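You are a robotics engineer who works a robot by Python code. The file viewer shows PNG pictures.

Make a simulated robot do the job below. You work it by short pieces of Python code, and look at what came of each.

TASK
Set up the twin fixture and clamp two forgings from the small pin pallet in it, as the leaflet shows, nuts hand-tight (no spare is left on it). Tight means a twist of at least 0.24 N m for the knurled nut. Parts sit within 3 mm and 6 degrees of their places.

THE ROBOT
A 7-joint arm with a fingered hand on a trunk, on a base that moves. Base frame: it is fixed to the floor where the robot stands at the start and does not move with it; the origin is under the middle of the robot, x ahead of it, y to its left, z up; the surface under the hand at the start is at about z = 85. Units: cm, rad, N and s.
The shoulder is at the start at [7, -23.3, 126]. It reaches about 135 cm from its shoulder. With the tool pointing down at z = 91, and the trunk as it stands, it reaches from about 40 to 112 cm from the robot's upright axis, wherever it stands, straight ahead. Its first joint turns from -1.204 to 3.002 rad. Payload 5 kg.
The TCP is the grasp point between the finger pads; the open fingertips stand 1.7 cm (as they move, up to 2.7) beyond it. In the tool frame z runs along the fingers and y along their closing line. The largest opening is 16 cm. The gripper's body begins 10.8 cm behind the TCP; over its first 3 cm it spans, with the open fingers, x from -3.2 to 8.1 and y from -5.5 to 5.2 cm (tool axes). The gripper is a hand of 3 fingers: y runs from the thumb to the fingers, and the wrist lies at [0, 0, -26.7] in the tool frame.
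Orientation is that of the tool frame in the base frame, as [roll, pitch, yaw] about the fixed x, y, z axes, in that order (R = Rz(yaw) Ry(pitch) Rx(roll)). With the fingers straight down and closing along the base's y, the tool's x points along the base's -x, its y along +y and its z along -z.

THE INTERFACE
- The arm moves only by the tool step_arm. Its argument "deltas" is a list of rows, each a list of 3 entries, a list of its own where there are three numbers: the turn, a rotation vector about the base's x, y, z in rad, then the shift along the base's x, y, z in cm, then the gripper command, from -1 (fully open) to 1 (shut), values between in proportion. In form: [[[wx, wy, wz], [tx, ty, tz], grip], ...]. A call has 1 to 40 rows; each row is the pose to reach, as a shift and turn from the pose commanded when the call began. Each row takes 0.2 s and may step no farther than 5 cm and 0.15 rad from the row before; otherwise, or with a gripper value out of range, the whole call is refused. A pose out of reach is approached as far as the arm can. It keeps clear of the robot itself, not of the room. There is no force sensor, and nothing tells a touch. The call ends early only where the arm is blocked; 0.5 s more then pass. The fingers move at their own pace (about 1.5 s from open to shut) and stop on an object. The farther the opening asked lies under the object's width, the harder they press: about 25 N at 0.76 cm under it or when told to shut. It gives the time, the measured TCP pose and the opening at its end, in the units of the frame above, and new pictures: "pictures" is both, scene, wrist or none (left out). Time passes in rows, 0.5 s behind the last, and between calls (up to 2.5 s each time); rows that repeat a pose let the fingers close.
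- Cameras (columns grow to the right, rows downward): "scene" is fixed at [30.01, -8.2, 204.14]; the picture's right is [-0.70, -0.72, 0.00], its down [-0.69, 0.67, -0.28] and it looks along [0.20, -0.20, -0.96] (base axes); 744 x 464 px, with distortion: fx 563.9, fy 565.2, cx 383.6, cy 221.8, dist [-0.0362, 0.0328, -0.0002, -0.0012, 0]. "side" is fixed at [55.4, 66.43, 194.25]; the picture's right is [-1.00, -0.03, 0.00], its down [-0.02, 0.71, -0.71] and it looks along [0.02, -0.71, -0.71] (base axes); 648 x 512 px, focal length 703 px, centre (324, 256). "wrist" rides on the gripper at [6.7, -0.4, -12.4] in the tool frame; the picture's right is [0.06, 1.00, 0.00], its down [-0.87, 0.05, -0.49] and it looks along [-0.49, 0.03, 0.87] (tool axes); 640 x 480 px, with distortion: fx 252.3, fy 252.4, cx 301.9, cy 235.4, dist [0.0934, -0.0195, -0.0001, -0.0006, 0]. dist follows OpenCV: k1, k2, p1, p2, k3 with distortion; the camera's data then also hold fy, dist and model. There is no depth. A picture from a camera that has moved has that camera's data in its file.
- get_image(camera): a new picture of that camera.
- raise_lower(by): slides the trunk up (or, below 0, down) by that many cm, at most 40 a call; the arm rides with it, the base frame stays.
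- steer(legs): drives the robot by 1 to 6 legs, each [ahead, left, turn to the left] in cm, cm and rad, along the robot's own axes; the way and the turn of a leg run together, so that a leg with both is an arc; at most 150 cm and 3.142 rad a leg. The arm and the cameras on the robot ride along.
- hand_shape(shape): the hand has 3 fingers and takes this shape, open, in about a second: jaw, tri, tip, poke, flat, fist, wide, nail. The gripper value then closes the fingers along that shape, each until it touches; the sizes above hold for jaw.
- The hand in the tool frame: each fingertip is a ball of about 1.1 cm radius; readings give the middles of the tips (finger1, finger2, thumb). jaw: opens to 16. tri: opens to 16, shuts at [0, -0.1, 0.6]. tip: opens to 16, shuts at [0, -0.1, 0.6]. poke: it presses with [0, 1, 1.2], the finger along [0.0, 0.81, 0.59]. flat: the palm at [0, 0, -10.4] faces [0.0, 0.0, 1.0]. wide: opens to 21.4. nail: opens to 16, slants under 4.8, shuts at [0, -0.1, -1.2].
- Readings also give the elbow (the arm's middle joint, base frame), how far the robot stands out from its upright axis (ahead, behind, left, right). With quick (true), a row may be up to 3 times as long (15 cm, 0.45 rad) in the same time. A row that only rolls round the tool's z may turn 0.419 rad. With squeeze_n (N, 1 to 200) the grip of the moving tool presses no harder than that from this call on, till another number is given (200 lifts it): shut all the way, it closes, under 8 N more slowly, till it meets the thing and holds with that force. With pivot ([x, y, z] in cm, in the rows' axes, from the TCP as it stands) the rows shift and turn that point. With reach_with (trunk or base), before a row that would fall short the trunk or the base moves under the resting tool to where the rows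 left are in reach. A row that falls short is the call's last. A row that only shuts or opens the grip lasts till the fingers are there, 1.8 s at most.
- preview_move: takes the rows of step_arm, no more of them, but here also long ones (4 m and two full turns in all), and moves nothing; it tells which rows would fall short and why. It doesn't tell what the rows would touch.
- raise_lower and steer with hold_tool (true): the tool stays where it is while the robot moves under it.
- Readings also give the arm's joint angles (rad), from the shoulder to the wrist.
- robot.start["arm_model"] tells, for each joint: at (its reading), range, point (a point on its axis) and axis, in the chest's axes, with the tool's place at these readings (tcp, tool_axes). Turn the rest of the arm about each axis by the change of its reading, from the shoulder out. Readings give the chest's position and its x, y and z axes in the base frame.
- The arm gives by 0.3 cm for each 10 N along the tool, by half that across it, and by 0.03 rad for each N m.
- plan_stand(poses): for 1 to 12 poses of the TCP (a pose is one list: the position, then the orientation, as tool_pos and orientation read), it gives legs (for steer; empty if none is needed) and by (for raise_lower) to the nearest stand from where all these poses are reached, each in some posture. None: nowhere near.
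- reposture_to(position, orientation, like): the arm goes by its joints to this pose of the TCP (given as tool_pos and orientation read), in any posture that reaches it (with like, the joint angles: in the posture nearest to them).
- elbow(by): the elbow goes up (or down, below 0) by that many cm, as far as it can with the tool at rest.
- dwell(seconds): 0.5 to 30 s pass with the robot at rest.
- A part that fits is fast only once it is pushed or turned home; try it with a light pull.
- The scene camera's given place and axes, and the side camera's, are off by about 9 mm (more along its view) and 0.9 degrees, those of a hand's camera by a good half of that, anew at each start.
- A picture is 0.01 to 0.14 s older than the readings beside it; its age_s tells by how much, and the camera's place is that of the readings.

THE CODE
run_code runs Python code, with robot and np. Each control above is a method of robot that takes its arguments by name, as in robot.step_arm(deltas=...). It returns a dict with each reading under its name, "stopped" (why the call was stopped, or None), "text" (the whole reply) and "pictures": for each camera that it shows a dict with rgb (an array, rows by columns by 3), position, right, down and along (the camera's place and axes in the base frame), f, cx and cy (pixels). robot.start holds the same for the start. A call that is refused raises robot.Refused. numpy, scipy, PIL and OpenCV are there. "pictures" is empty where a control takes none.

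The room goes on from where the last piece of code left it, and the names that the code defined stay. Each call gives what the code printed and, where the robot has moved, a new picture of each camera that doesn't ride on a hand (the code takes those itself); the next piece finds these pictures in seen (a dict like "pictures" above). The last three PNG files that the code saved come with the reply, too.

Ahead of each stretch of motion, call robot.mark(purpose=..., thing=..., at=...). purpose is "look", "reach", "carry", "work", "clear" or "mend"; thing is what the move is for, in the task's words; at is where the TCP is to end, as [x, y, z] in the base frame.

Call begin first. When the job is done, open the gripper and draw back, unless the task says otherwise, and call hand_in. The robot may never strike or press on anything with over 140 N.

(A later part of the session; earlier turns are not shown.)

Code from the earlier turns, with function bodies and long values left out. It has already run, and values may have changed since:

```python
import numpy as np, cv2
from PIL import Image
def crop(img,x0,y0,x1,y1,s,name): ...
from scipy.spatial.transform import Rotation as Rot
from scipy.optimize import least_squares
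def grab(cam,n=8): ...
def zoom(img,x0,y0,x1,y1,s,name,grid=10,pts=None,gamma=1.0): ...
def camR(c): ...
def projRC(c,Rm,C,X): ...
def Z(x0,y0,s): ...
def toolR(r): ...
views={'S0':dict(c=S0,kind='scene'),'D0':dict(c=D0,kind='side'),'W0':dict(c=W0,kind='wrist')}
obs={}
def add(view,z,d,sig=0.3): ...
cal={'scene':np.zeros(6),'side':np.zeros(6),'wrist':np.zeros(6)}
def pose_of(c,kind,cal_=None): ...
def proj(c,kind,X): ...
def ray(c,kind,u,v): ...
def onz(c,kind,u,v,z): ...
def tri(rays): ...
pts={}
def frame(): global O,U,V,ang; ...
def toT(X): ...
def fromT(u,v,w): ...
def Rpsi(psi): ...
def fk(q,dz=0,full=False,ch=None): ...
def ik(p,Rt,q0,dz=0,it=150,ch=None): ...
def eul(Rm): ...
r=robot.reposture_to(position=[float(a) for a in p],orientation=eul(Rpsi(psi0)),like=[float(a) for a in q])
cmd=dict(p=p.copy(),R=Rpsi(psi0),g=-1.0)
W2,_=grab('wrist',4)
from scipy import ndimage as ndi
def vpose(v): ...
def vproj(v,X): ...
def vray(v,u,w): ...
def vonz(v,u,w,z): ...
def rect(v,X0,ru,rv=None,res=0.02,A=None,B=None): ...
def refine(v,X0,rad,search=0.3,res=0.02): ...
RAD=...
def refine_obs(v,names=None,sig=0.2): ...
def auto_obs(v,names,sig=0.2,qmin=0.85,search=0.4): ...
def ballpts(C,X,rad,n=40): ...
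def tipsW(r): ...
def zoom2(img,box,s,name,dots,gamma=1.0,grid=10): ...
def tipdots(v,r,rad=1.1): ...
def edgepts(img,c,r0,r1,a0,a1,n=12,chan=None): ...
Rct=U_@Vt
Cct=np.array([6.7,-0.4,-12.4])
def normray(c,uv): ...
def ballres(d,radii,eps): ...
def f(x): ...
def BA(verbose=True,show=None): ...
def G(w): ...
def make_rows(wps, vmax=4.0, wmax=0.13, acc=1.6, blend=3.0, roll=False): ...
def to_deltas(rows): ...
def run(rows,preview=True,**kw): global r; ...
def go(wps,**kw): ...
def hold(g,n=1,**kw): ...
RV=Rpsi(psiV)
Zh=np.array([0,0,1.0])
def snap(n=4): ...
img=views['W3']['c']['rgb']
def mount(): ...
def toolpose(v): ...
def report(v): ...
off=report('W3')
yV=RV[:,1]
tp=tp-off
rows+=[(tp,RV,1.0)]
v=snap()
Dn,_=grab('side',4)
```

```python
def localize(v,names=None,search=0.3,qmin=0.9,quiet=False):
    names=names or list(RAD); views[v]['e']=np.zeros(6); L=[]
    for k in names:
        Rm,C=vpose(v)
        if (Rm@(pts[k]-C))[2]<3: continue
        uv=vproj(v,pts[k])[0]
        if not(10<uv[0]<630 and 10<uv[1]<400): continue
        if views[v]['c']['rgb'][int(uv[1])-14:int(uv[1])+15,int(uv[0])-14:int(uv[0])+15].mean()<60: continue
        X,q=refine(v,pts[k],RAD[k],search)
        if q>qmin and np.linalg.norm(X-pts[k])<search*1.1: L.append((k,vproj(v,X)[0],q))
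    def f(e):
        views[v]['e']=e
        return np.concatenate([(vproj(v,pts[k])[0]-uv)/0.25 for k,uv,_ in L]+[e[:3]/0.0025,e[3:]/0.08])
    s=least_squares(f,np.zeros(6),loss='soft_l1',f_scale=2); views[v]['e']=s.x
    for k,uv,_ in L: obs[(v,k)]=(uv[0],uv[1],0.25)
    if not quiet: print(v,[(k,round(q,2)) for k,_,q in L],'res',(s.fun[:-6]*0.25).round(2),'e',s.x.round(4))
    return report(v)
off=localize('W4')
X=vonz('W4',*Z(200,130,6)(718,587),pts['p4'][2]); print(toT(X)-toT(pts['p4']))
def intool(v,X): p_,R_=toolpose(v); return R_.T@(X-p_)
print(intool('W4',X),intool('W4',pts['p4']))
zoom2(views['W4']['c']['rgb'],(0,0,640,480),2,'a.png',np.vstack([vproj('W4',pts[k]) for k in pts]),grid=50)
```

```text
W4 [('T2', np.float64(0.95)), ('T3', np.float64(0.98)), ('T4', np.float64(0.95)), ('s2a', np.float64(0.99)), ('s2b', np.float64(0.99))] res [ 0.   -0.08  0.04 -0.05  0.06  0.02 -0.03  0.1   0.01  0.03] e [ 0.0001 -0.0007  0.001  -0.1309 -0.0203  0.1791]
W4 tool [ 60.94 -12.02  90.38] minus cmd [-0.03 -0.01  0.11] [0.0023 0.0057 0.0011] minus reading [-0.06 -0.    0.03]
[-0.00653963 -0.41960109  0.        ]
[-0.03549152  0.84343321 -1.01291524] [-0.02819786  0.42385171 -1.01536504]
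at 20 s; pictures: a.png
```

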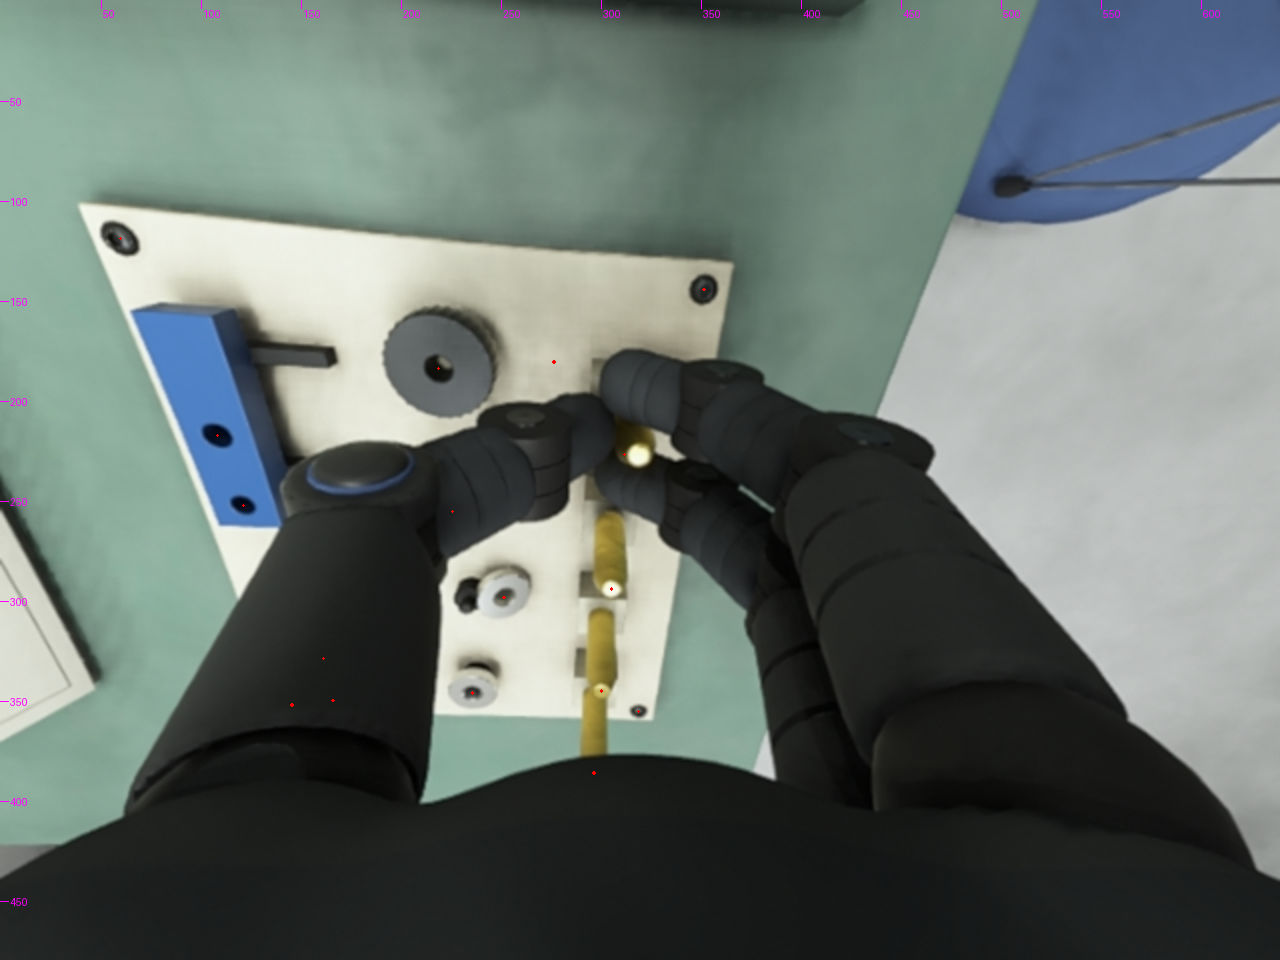

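```python
robot.mark(purpose='carry',thing='locating pin',at=[float(a) for a in pts['HA2']+[0,0,2.9]])
go([(cmd['p']+0.29*V,RV,1.0)])
def pintop(v,guess):
    img=views[v]['c']['rgb'].astype(float); g=img.min(2); u0,v0=int(guess[0]),int(guess[1])
    sub=g[v0-14:v0+15,u0-14:u0+15]; mx=ndi.gaussian_filter(sub,2); i,j=np.unravel_index(mx.argmax(),mx.shape)
    w=np.clip((sub-0.45*sub[i,j])/(0.3*sub[i,j]),0,1); lab,_=ndi.label(w>0); w=w*(lab==lab[i,j]); c=ndi.center_of_mass(w)
    return u0-14+c[1],v0-14+c[0],np.sqrt(w.sum()/np.pi)
v=snap(); off=localize(v)
print(pintop('W4',(316,227)))
t=pintop(v,(316,227)); X=vonz(v,t[0],t[1],pts['p4'][2]); print(t,toT(X)-toT(pts['p4']),intool(v,X))
zoom2(views[v]['c']['rgb'],(260,160,370,270),9,'a.png',np.vstack([vproj(v,pts[k]) for k in pts]),gamma=0.7)
```

```text
t 20.5 stopped None pos [61.07, -12.3, 90.24] err [-0.13 -0.1  -0.03] [0.004 0.003 0.   ] w 0.01 tips [[1.45, 0.27, 0.42], [-1.54, 0.22, 0.37], [-0.05, -0.72, 0.34]] q [1.623, 0.565, -2.14, 1.777, -1.031, -0.065, 0.281]
W5 [('T2', np.float64(0.95)), ('T3', np.float64(0.99)), ('T4', np.float64(0.94)), ('s2a', np.float64(0.99)), ('s2b', np.float64(0.99))] res [-0.01 -0.09  0.06 -0.02 -0.   -0.02  0.01  0.08  0.    0.07] e [-0.0006 -0.0006  0.0002 -0.1177  0.0212  0.1117]
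W5 tool [ 61.17 -12.23  90.33] minus cmd [-0.03 -0.03  0.06] [0.0026 0.0048 0.0015] minus reading [0.1  0.07 0.09]
(np.float64(318.7659090909091), np.float64(227.49040404040403), np.float64(5.0793556611829676))
(np.float64(324.15553308349695), np.float64(228.14873198104416), np.float64(5.096690100807432)) [ 0.00249767 -0.3918786   0.        ] [-0.04274641  1.12240924 -1.06355293]
at 21 s; pictures: scene, side, a.png
```

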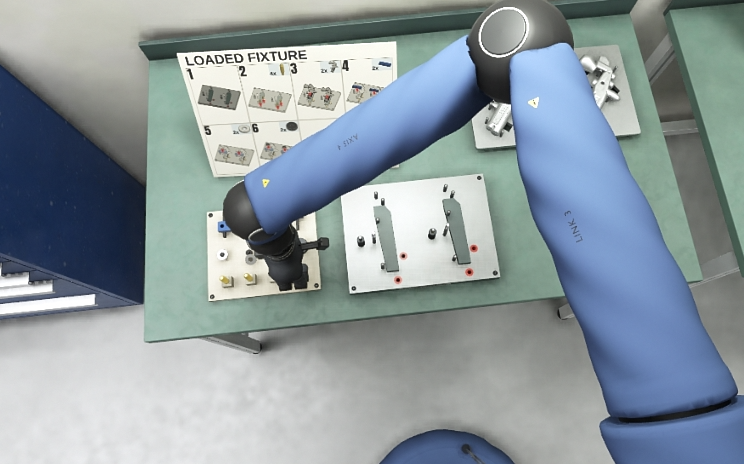

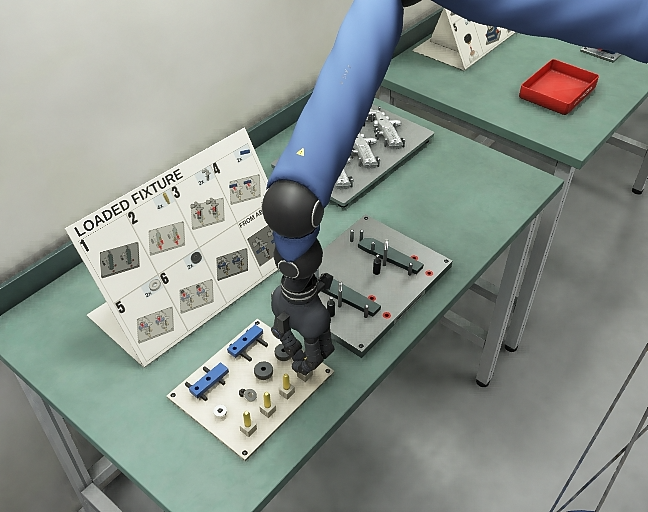

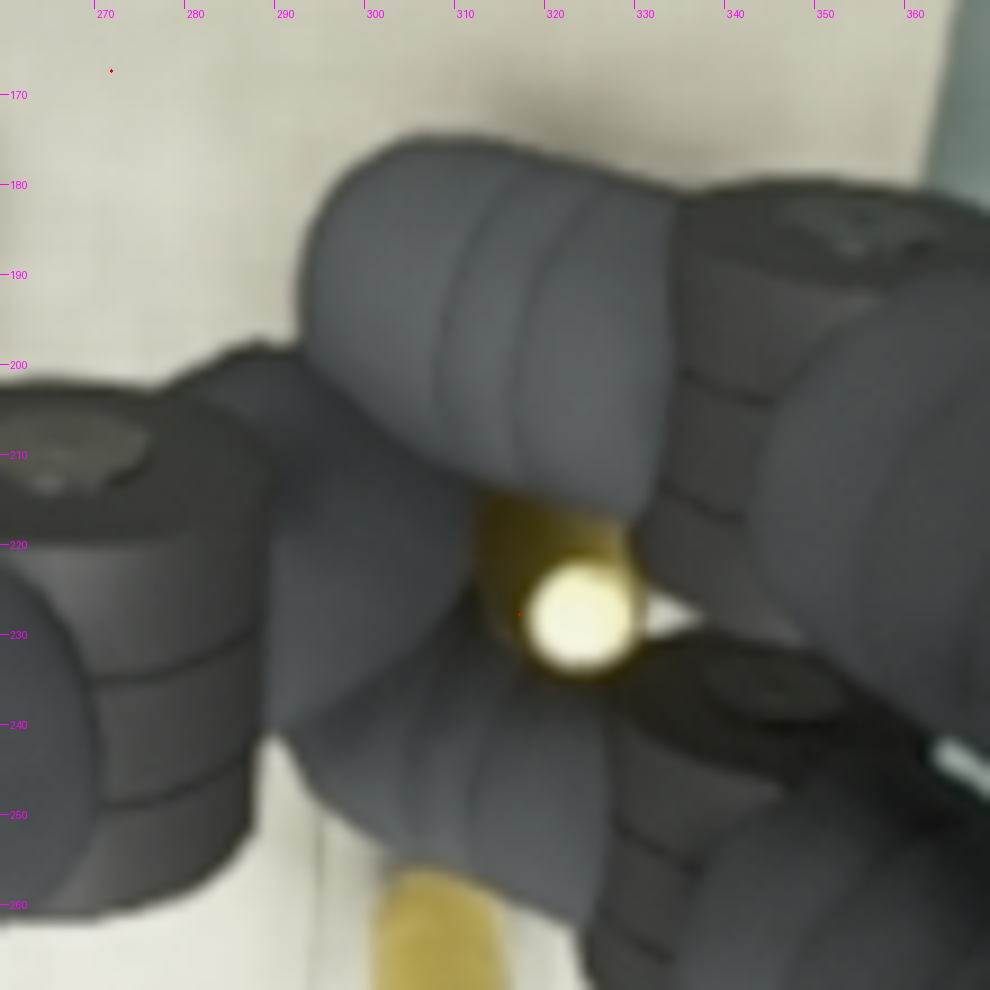

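```python
xV=RV[:,0]
PIN_T=np.array([0.78,-0.04,0])
tp=pts['p4']-RV@PIN_T; tp[2]=90.4; tp=tp-off
robot.mark(purpose='mend',thing='locating pin',at=[float(a) for a in tp])
rows=[(cmd['p'],RV,G(2.2))]
p_=cmd['p'].copy(); rows+=[(p_+(tp-p_)*t,RV,G(2.2)) for t in (0.5,1.0)]
run(rows)
v=snap(); off=localize(v)
t=pintop(v,vproj(v,pts['p4'])[0]); X=vonz(v,t[0],t[1],pts['p4'][2]); print(t,toT(X)-toT(pts['p4']),intool(v,X))
zoom2(views[v]['c']['rgb'],(250,150,370,270),8,'a.png',np.vstack([tipdots(v,r,1.0)]+[vproj(v,pts[k]) for k in pts]),gamma=0.7)
```

```text
t 22.1 stopped None pos [61.15, -11.05, 90.14] err [ 0.04  0.03 -0.2 ] [0.001 0.004 0.002] w 2.29 tips [[1.59, 2.23, 0.59], [-1.51, 2.1, 0.59], [0.04, -2.32, 0.54]] q [1.632, 0.545, -2.149, 1.778, -1.026, -0.058, 0.302]
W6 [('T2', np.float64(0.94)), ('T3', np.float64(0.98)), ('T4', np.float64(0.93)), ('s2b', np.float64(0.99))] res [ 0.08 -0.06 -0.07 -0.03 -0.01 -0.   -0.05  0.09] e [ 0.0006  0.0001  0.0003  0.0491 -0.0083 -0.0439]
W6 tool [ 61.11 -11.02  90.37] minus cmd [-0.01  0.05  0.03] [0.0019 0.0024 0.0016] minus reading [-0.04  0.03  0.23]
(np.float64(309.9235371689331), np.float64(213.4921529713603), np.float64(8.079125933191865)) [-0.06767775 -0.32201747  0.        ] [ 0.78988472  0.25366462 -1.02960505]
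at 22 s; pictures: scene, side, a.png
```

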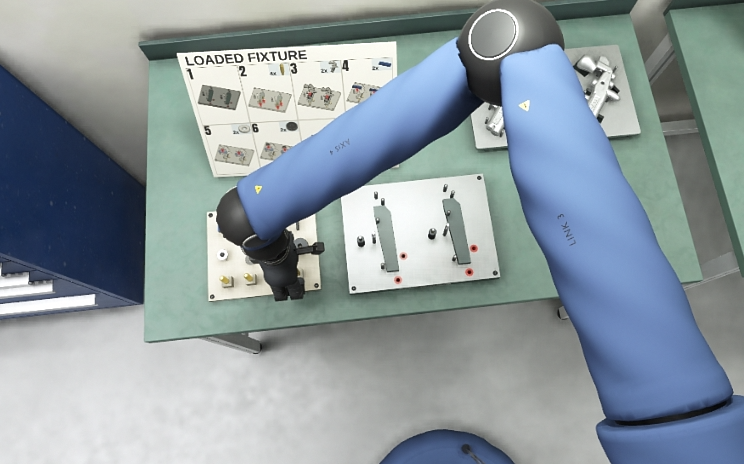

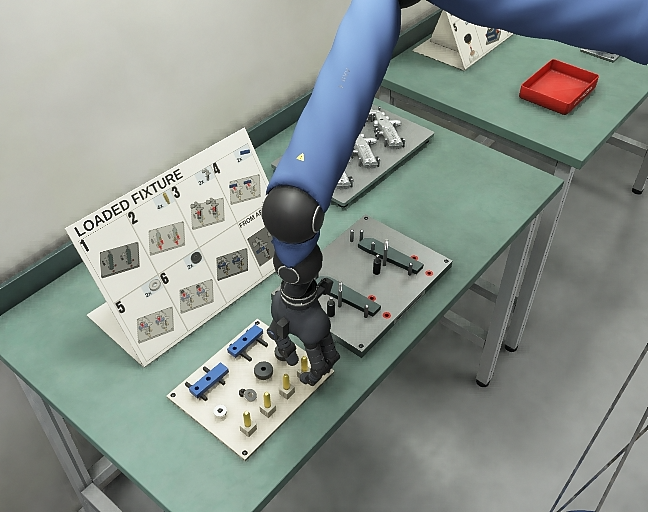

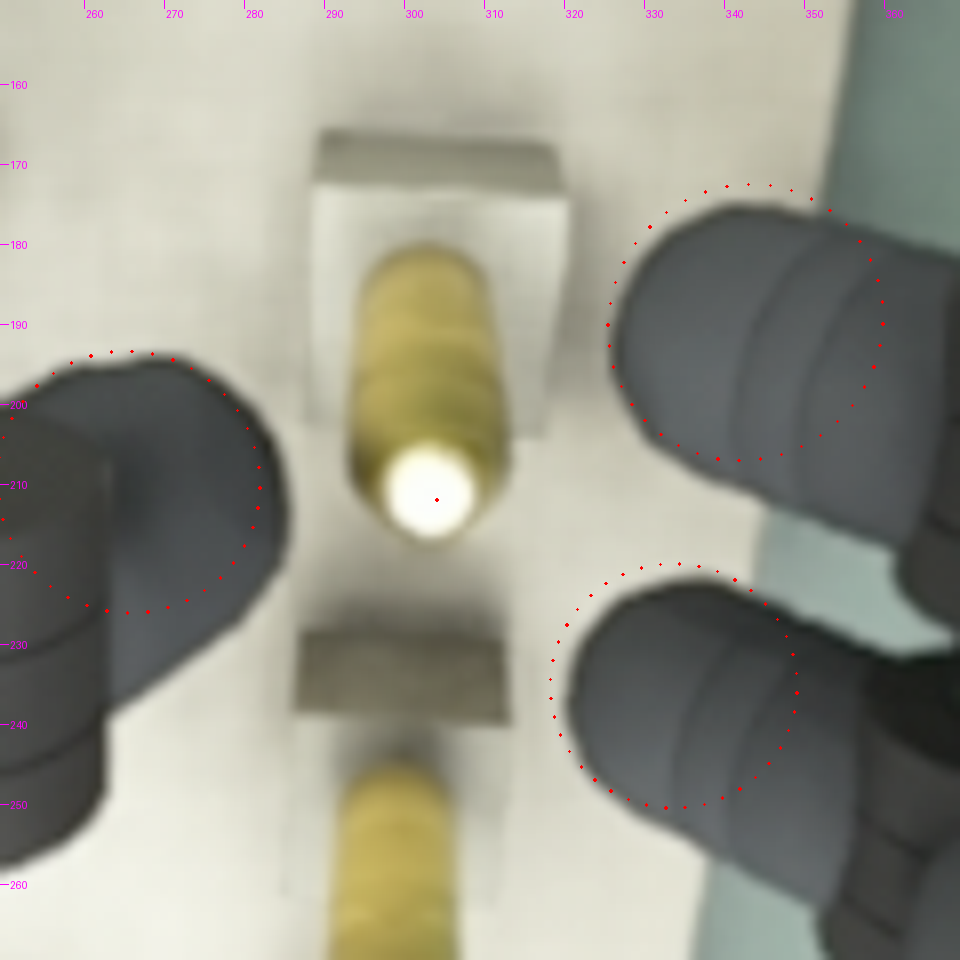

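```python
X=vonz('W6',*Z(250,150,8)(430,490),pts['p4'][2]); print(toT(X)-toT(pts['p4']),intool('W6',X))
Xg=X.copy(); Xg[2]=89.85; e_=intool('W6',Xg); print(e_)
def fitball(v,c,r0,r1,a0,a1,rad):
    img=views[v]['c']['rgb']; e=edgepts(img,c,r0,r1,a0,a1,16); w=normray(views[v]['c'],e); Rc,Cc=mount(); w=w@Rc
    def f(x): return np.linalg.norm(np.cross(w,np.array([x[0],x[1],rad])-Cc),axis=1)-x[2]
    s=least_squares(f,[0,0,1]) ; return s.x,np.abs(s.fun).max()
def fitball(v,c,r0,r1,a0,a1,z,x0):
    img=views[v]['c']['rgb']; e=edgepts(img,c,r0,r1,a0,a1,16); w=normray(views[v]['c'],e); Rc,Cc=mount(); w=w@Rc
    def f(x): return np.linalg.norm(np.cross(w,np.array([x[0],x[1],z])-Cc),axis=1)-x[2]
    s=least_squares(f,[*x0,1]) ; return s.x.round(3),np.abs(s.fun).max().round(3)
print(fitball('W6',(342,191),11,21,120,275,0.57,(1.5,2.2)),fitball('W6',(335,236),10,19,120,275,0.57,(-1.5,2.2)),fitball('W6',(267,212),13,23,-80,45,0.5,(0,-2.3)))
```

```text
[0.07094973 0.05274209 0.        ] [ 0.92938475 -0.12076924 -1.03075866]
[ 0.92935982 -0.12554651  0.51680489]
(array([1.523, 2.19 , 1.007]), np.float64(0.015)) (array([-1.511,  2.156,  1.001]), np.float64(0.015)) (array([-0.044, -2.283,  1.174]), np.float64(0.011))
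at 22 s; pictures: none, as the robot has not moved
```

```python
PIN_T=np.array([0.785,0.01,0])
tp=cmd['p']+RV@np.array([e_[0]-PIN_T[0],e_[1]-PIN_T[1],0])
run([(tp,RV,G(1.6)),(tp,RV,G(1.6)),(tp,RV,1.0)],squeeze_n=14)
v=snap(); off=localize(v)
zoom2(views[v]['c']['rgb'],(250,150,370,270),8,'a.png',np.vstack([tipdots(v,r,1.0)]+[vproj(v,pts[k]) for k in pts]),gamma=0.7)
```

```text
t 23.7 stopped None pos [61.1, -11.19, 90.31] err [-0.03  0.09 -0.03] [0.002 0.008 0.   ] w 0.19 tips [[1.54, 1.35, 0.75], [-1.48, 0.68, 0.42], [-0.02, -1.17, 0.37]] q [1.632, 0.548, -2.149, 1.778, -1.026, -0.056, 0.298]
W7 [('T2', np.float64(0.95)), ('T3', np.float64(0.99)), ('T4', np.float64(0.94)), ('s2a', np.float64(0.99)), ('s2b', np.float64(0.99))] res [-0.   -0.06  0.01 -0.09  0.06  0.07 -0.04 -0.03  0.01  0.12] e [-0.0006 -0.0004  0.001  -0.1267 -0.0945  0.1479]
W7 tool [ 61.15 -11.23  90.41] minus cmd [0.02 0.04 0.07] [0.0027 0.0044 0.0011] minus reading [ 0.05 -0.04  0.1 ]
at 24 s; pictures: scene, side, a.png
```

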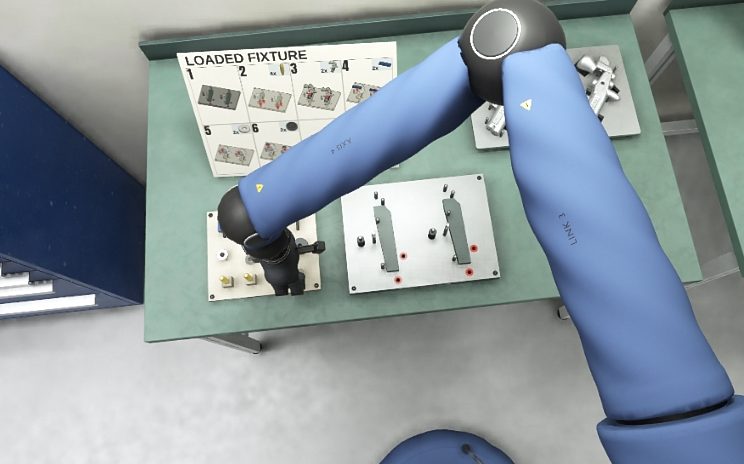

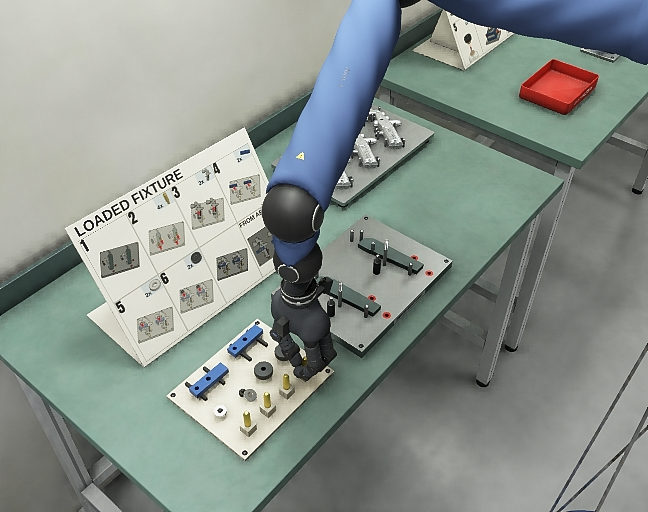

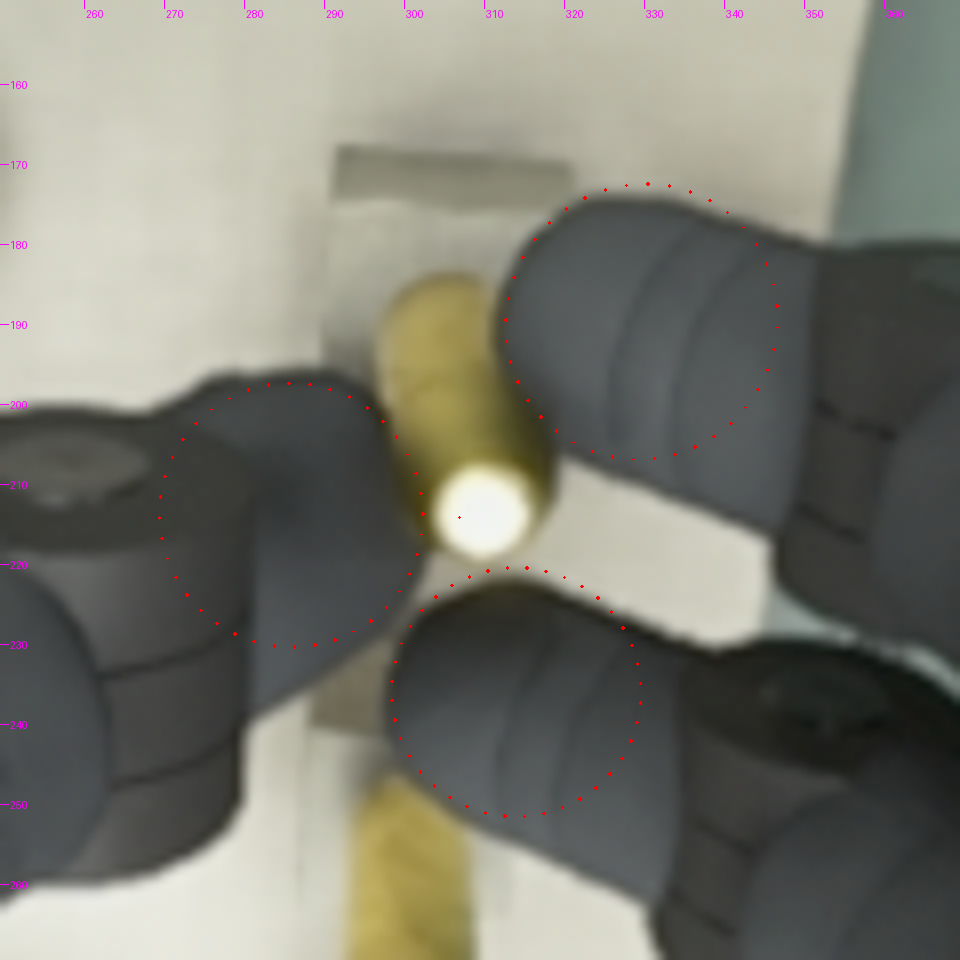

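```python
robot.mark(purpose='carry',thing='locating pin',at=[float(a) for a in pts['HA2']+[0,0,2.9]])
go([(cmd['p']+[0,0,5.0],RV,1.0)],vmax=1.5,acc=0.6)
v=snap(); off=localize(v)
zoom2(views[v]['c']['rgb'],(250,150,370,270),8,'a.png',np.vstack([tipdots(v,r,1.0)]),gamma=0.7)
Dn,_=grab('side',4); zoom(Dn['rgb'],265,310,345,390,12,'c.png',gamma=0.7)
```

```text
t 25.3 stopped None pos [61.1, -11.28, 95.35] err [-0.03 -0.    0.01] [0.001 0.006 0.   ] w 0.06 tips [[1.54, 1.35, 0.75], [-1.57, 0.6, 0.4], [0.03, -1.18, 0.54]] q [1.696, 0.565, -2.129, 1.827, -1.073, -0.017, 0.326]
W8 [('T2', np.float64(0.97)), ('T3', np.float64(0.99)), ('T4', np.float64(0.98)), ('s2a', np.float64(0.99)), ('s2b', np.float64(0.99))] res [-0.04 -0.04  0.   -0.07  0.01  0.02  0.06  0.04  0.04  0.04] e [-0.0012 -0.0017  0.0009 -0.0899 -0.0041  0.016 ]
W8 tool [ 61.15 -11.27  95.47] minus cmd [0.02 0.01 0.13] [0.0023 0.0051 0.001 ] minus reading [0.05 0.01 0.12]
at 25 s; pictures: scene, side, a.png, c.png
```

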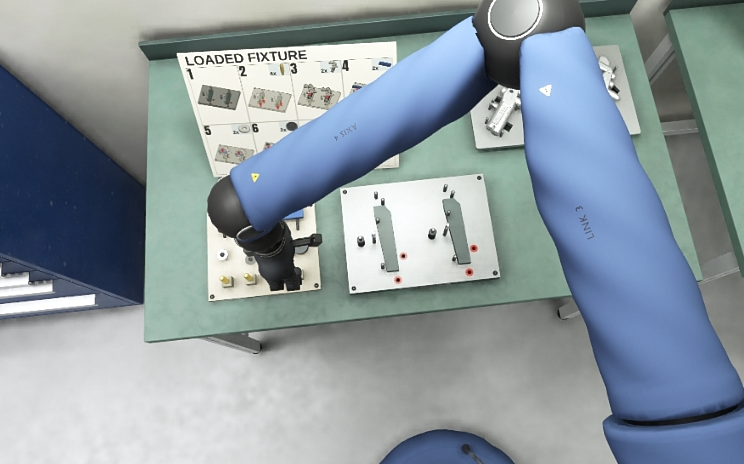

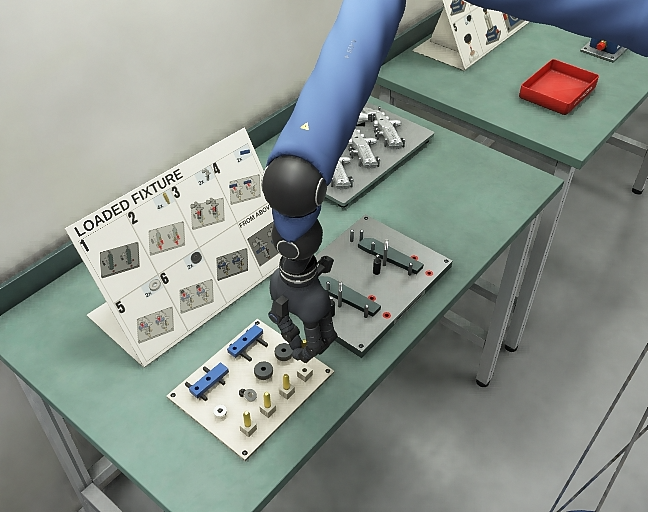

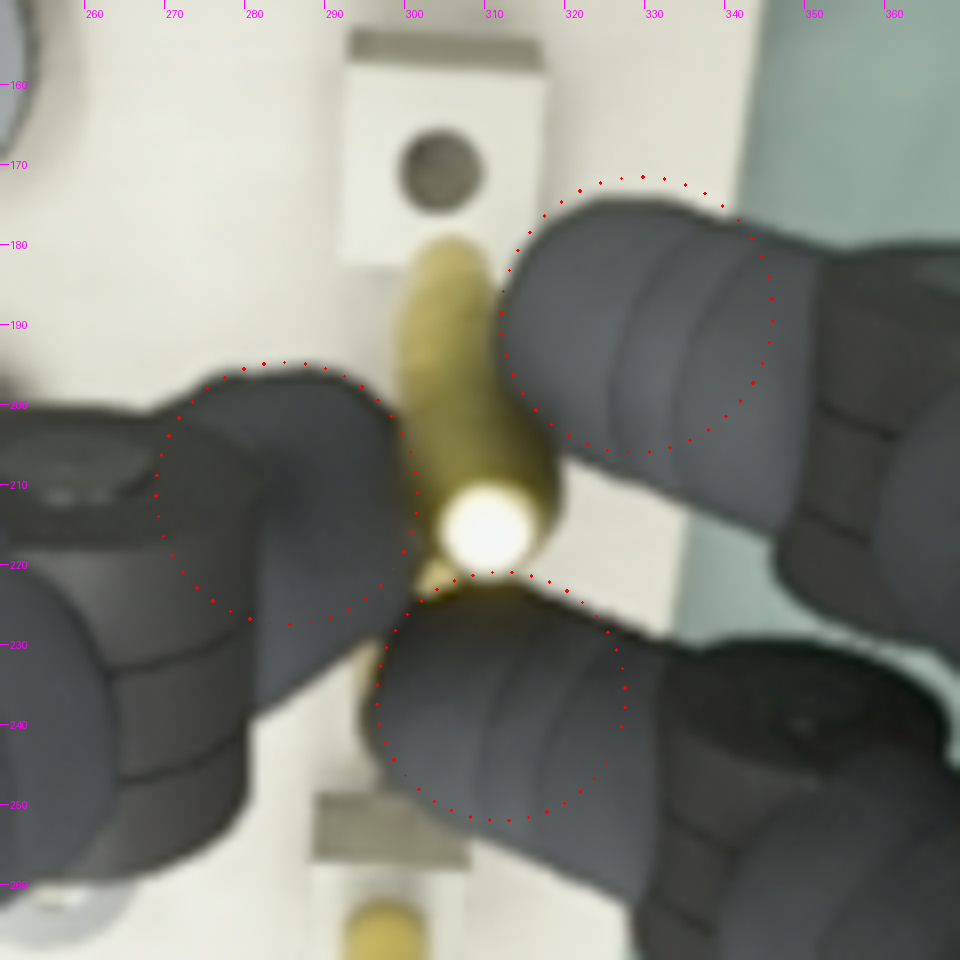

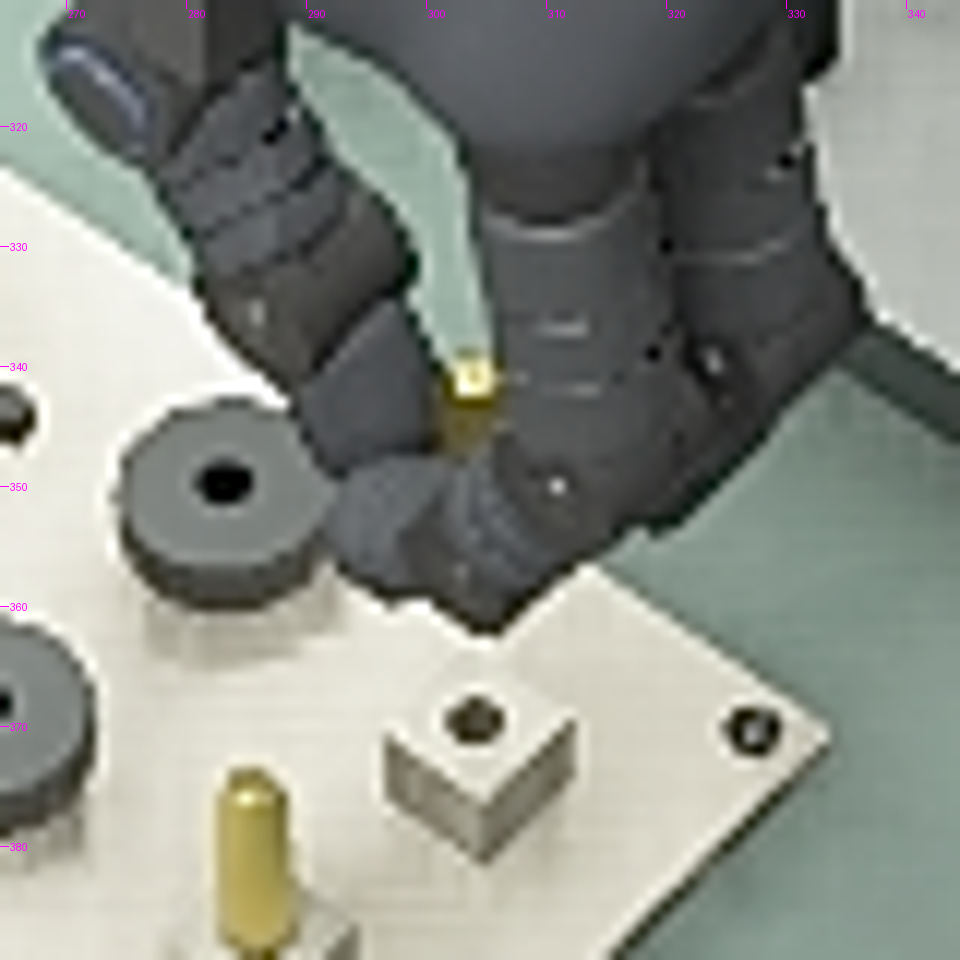

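```python
def tproj(X):
    Rc,Cc=mount(); return projRC(W2,Rc,Cc,X)
def tray_(uv):
    Rc,Cc=mount(); return Cc,(normray(W2,np.atleast_2d(uv))@Rc)
def tonz(uv,z):
    C,w=tray_(uv); return C+w*((z-C[2])/w[:,2])[:,None]
def circ(c,ax,rad,n=48):
    ax=ax/np.linalg.norm(ax); a=np.cross(ax,[0,1,0]); a/=np.linalg.norm(a); b=np.cross(ax,a); t=np.linspace(0,2*np.pi,n,endpoint=False)
    return c+rad*(np.cos(t)[:,None]*a+np.sin(t)[:,None]*b)
z8=Z(250,150,8)
print(tonz(z8(487,528),-0.99),tonz(z8(483,511),-0.99))
Wb,_=grab('wrist',16)
def enh(img,box,s,name,dots=(),lo=60,hi=240,ch=None):
    a=img.astype(float); a=np.clip((a-lo)/(hi-lo),0,1)*255
    if ch is not None: a=np.repeat(a[:,:,ch:ch+1],3,2)
    zoom2(a.astype(np.uint8),box,s,name,dots,grid=5)
enh(Wb['rgb'],(285,165,330,230),18,'a.png',lo=40,hi=220)
p6,R6=toolpose('W6'); top6=intool('W6',vonz('W6',*z8(430,490),pts['p4'][2])); 
d=np.vstack([tproj(circ(top6+[0,0,h],np.array([0,0,1.]),rr)) for h,rr in [(0,0.32),(0.55,0.6),(3.9,0.6)]])
enh(views['W6']['c']['rgb'],(285,165,330,230),18,'b.png',d,lo=40,hi=240)
X,q=refine('W8',np.r_[pts['p4'][:2],87.5],0.65); print(X,q,toT(X)); 
Image.fromarray(np.hstack([rect('W8',X,1.2,res=0.005),rect('W2',pts['HA2'],1.2,res=0.005)])).save('c.png')
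```

```text
[[ 0.65298381  0.29084864 -0.99      ]] [[ 0.77864599  0.25306289 -0.99      ]]
[ 60.67421373 -11.68547284  87.5       ] 0.9846668664902858 [-26.52785762  -6.4841458    0.37510521]
at 25 s; pictures: a.png, b.png, c.png
```

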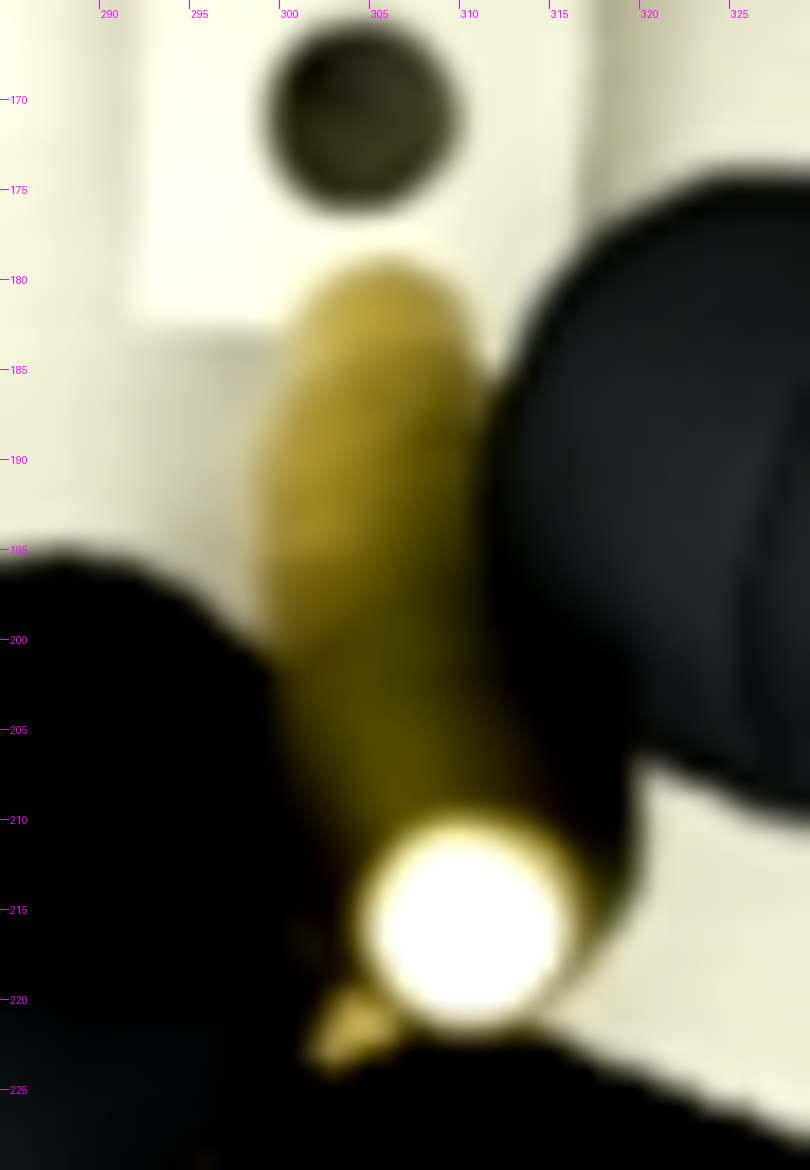

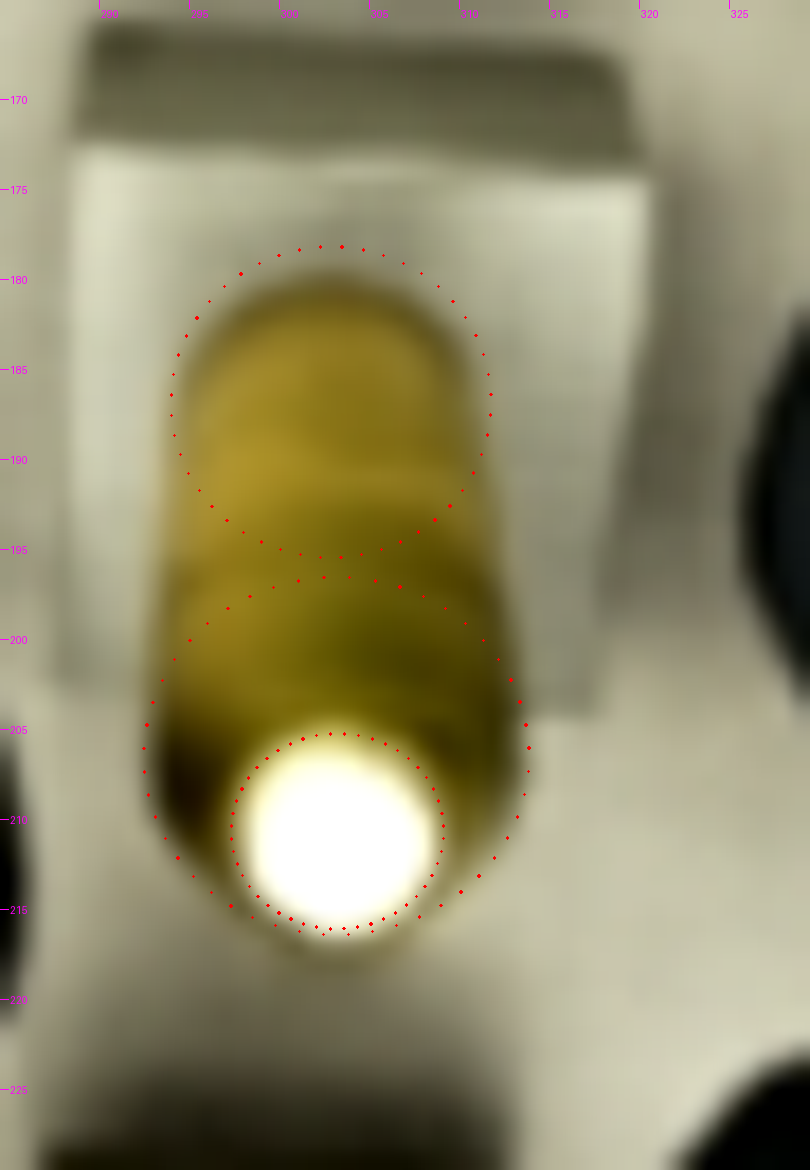

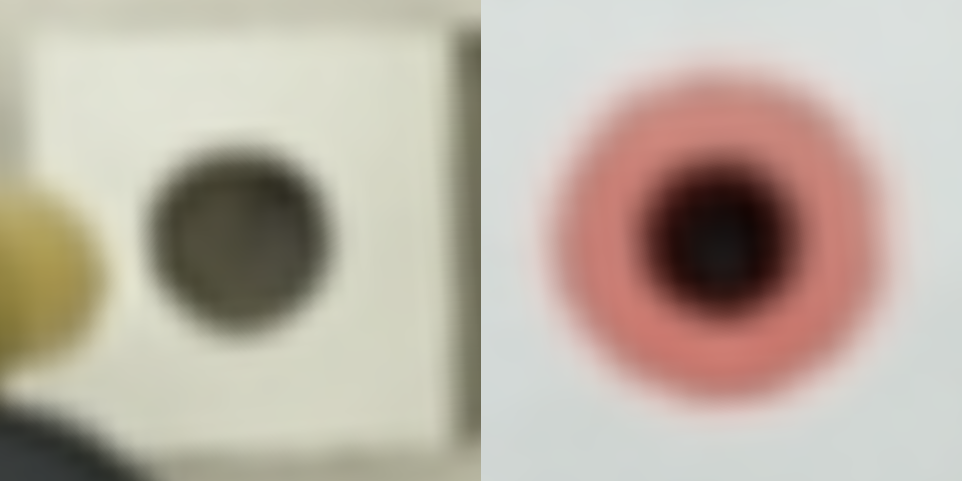

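```python
uv8=vproj('W8',X)[0]
Xh=tri([vray('W8',*uv8),vray('D0',*Z(265,310,12)(475,720))]); print('holder hole',Xh,toT(Xh))
def sil(top,bot_xy,L1,L2,r1=0.58,r2=0.39):
    top=np.array(top); ax=np.array([bot_xy[0]-top[0],bot_xy[1]-top[1],L1+L2]); ax/=np.linalg.norm(ax)
    return [tproj(circ(top+ax*h,ax,rr)) for h,rr in [(0,0.31),(0.55,r1),(L1,r1),(L1+L2,r2)]]
for L1 in (3.5,3.6,3.7,3.8,3.9):
    c=sil(top6,top6[:2],L1,1.2); print(L1,c[2][:,1].min().round(2),end='; ')
print()
top8=tonz(z8(487,528),-0.99)[0]
for L2 in (0.8,1.0,1.2,1.4,1.6):
    c=sil(top8,(0.65,0.1),3.65,L2); print(L2,c[2][:,1].min().round(2),c[3][:,1].min().round(2),c[3][:,0].mean().round(2),c[2][:,0].min().round(2))
g=Wb['rgb'].astype(float)
print(g[174:192,306].astype(int).T); print(g[183,297:314,2].astype(int)); print(g[192,295:304,2].astype(int))
print(views['W6']['c']['rgb'][175:186,303].T)
```

```text
holder hole [ 60.64507288 -11.7401732   87.73111915] [-26.46691281  -6.47287418   0.60622436]
3.5 180.39; 3.6 179.92; 3.7 179.45; 3.8 178.98; 3.9 178.53; 
0.8 183.9 182.86 305.73 297.82
1.0 183.9 181.95 305.69 297.92
1.2 183.91 181.06 305.65 298.01
1.4 183.91 180.19 305.61 298.1
1.6 183.91 179.33 305.57 298.18
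[[ 76  80 138 211 221 187 164 163 165 162 152 145 139 135 134 130 125 124]
 [ 75  79 138 211 219 180 151 147 147 145 136 130 126 122 122 117 112 112]
 [ 56  61 120 192 194 142  96  80  77  74  68  63  59  56  56  52  48  49]]
[173 172 172 163 139 114  97  87  79  74  73  74  80 100 143 175 145]
[160 156 151 139 111  85  71  65  61]
[[169 165 153 150 147 126 121 132 146 153 152]
 [168 164 152 148 143 118 109 118 130 135 134]
 [145 141 130 126 118  84  63  60  64  66  63]]
at 25 s; pictures: none, as the robot has not moved
```

```python
zs=Z(265,210,7); zw=Z(150,80,5); zc=Z(335,168,8)
for nm,a,b,c in [('nearR',(811,673),(812,288),(511,815)),('nearL',(755,721),(929,294),(417,824)),('farL',(338,513),(909,851),(307,310))]:
    X_=tri([vray('D0',*zs(*a)),vray('W2',*zw(*b)),vray('S0',*zc(*c))]); print(nm,toT(X_).round(2))
big=np.hstack([rect('W2',fromT(-5,0,0.95),9,12.5,res=0.025),rect('S0',fromT(-5,0,0.95),9,12.5,res=0.025)]); Image.fromarray(big).save('a.png')
zoom(Wb['rgb'],130,150,490,330,4,'b.png',gamma=0.55)
```

```text
nearR [-5.13 -8.12  1.01]
nearL [-7.67 -8.11  1.14]
farL [-9.08  6.28  1.11]
at 25 s; pictures: a.png, b.png
```

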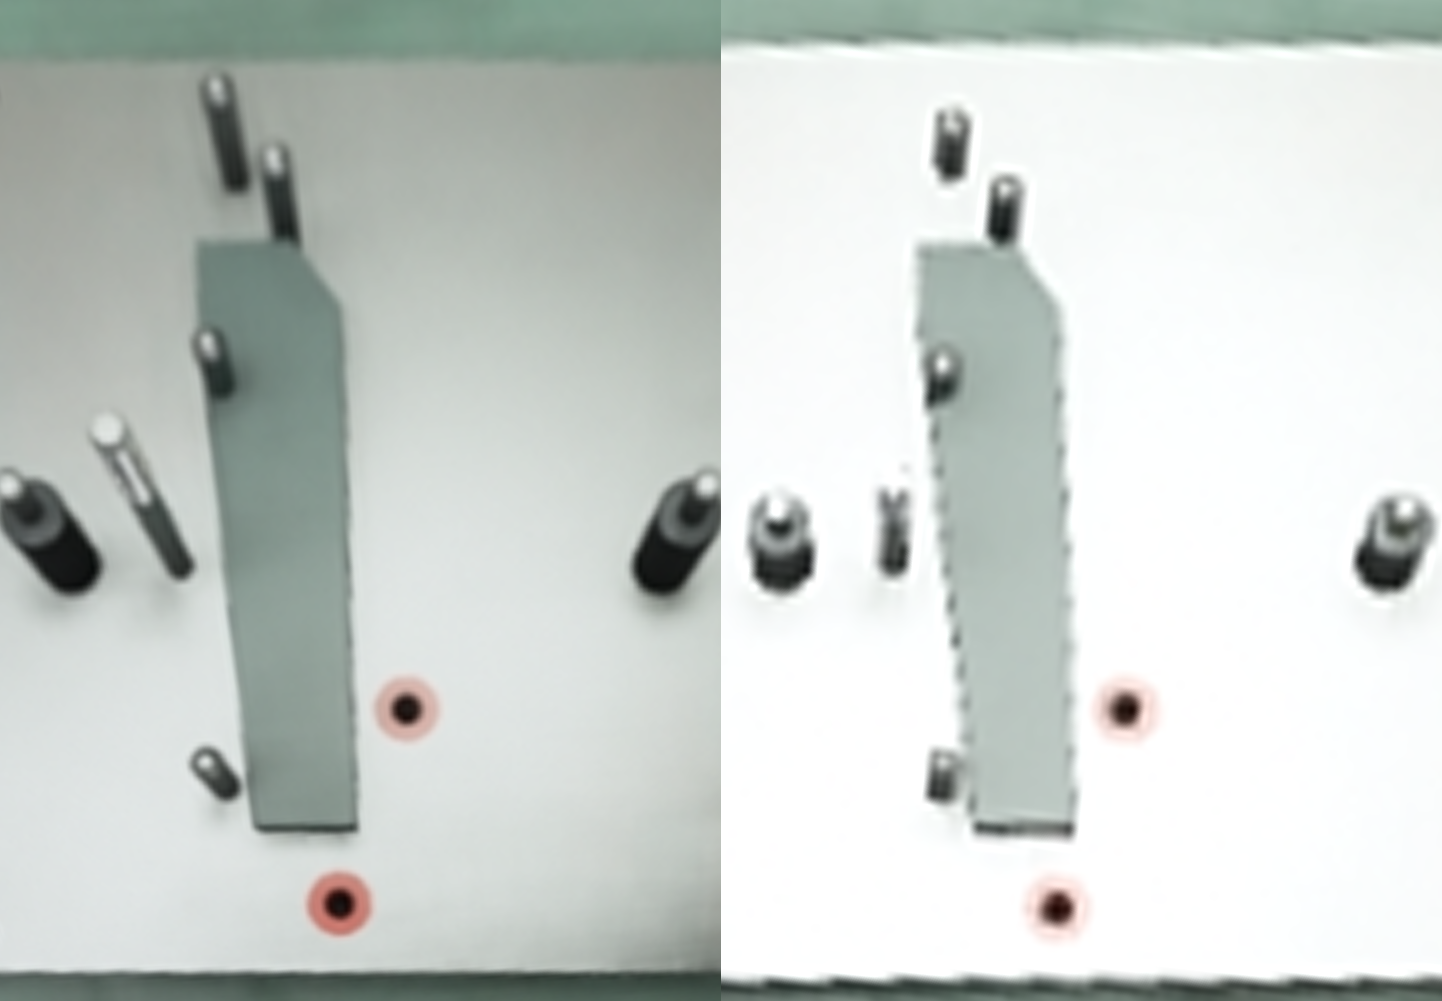

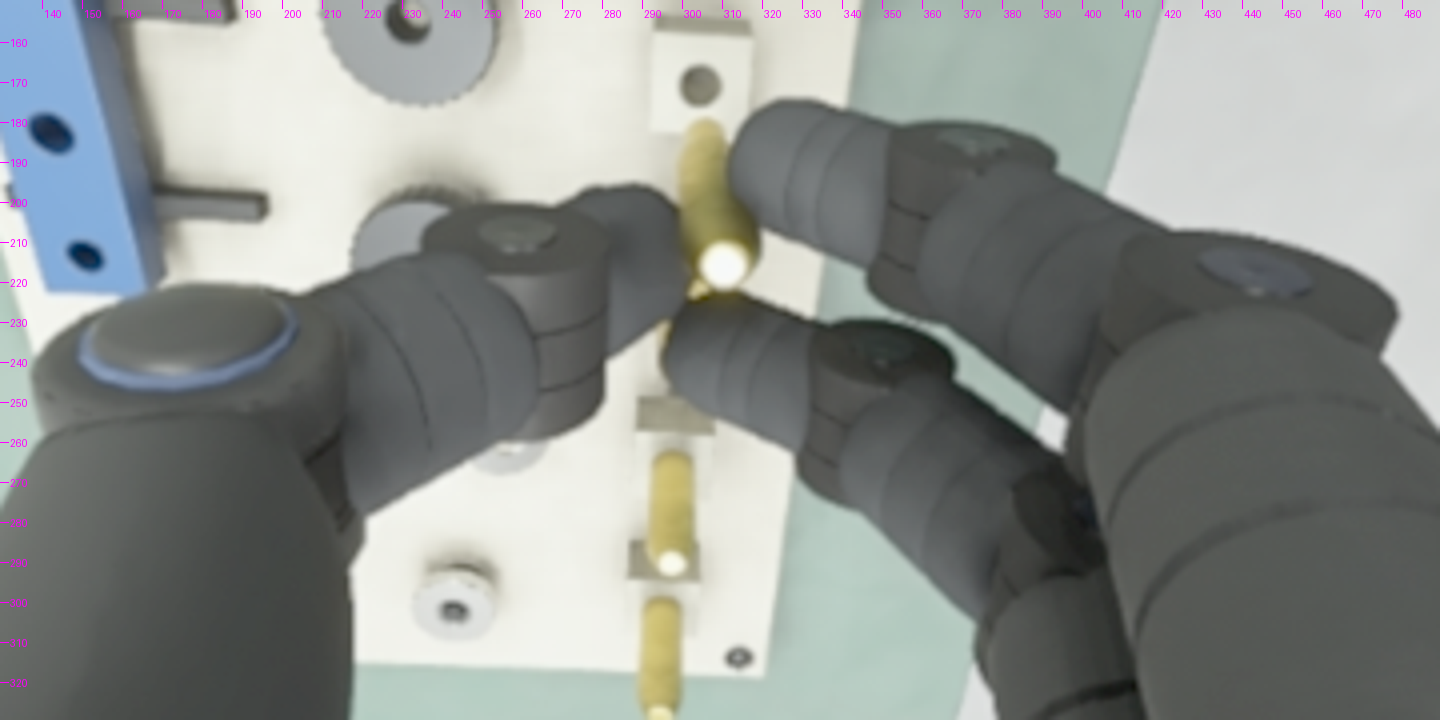

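```python
def align(R_,a):
    w=R_@(a/np.linalg.norm(a)); ax=np.cross(w,-Zh); s_=np.linalg.norm(ax)
    return Rot.from_rotvec(ax/s_*np.arcsin(s_)).as_matrix()@R_ if s_>1e-9 else R_
Ttop=top8; Ttip=tonz((305.9,183.9),4.35)[0]; print(Ttop,Ttip)
Rh=align(RV,Ttip-Ttop); hole=pts['HA1']
ph=hole+[0,0,1.0]-Rh@Ttip
robot.mark(purpose='carry',thing='locating pin',at=[float(a) for a in hole+[0,0,2.7]])
zt=O[2]+9.8
go([(np.r_[cmd['p'][:2]+0.12*(ph-cmd['p'])[:2],zt],RV,1.0),(np.r_[ph[:2],zt],Rh,1.0),(ph,Rh,1.0)],vmax=3.5,acc=1.2,blend=2.0)
v=snap(8); off=localize(v)
zoom2(views[v]['c']['rgb'],(0,0,640,480),2,'a.png',np.vstack([vproj(v,pts[k]) for k in pts]),grid=50)
enh(views[v]['c']['rgb'],(285,160,330,230),16,'b.png',np.vstack([tproj(Ttip),tproj(Ttop),vproj(v,hole)]),lo=20,hi=240)
```

```text
[ 0.65298381  0.29084864 -0.99      ] [0.67408295 0.12351973 4.35      ]
t 28.5 stopped None pos [48.32, -29.99, 92.48] err [-0.01  0.    0.  ] [0.    0.002 0.002] w 0.15 tips [[1.54, 1.35, 0.75], [-1.46, 0.6, 0.4], [0.03, -1.39, 0.52]] q [1.669, 0.99, -2.157, 2.054, -1.087, -0.152, 0.101]
W9 [('T3', np.float64(0.95))] res [ 0.04 -0.01] e [-0.0003 -0.0012  0.0005 -0.038   0.0146 -0.0041]
W9 tool [ 48.39 -30.03  92.53] minus cmd [ 0.06 -0.03  0.06] [0.0043 0.001  0.0028] minus reading [ 0.07 -0.04  0.05]
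at 29 s; pictures: scene, side, a.png, b.png
```

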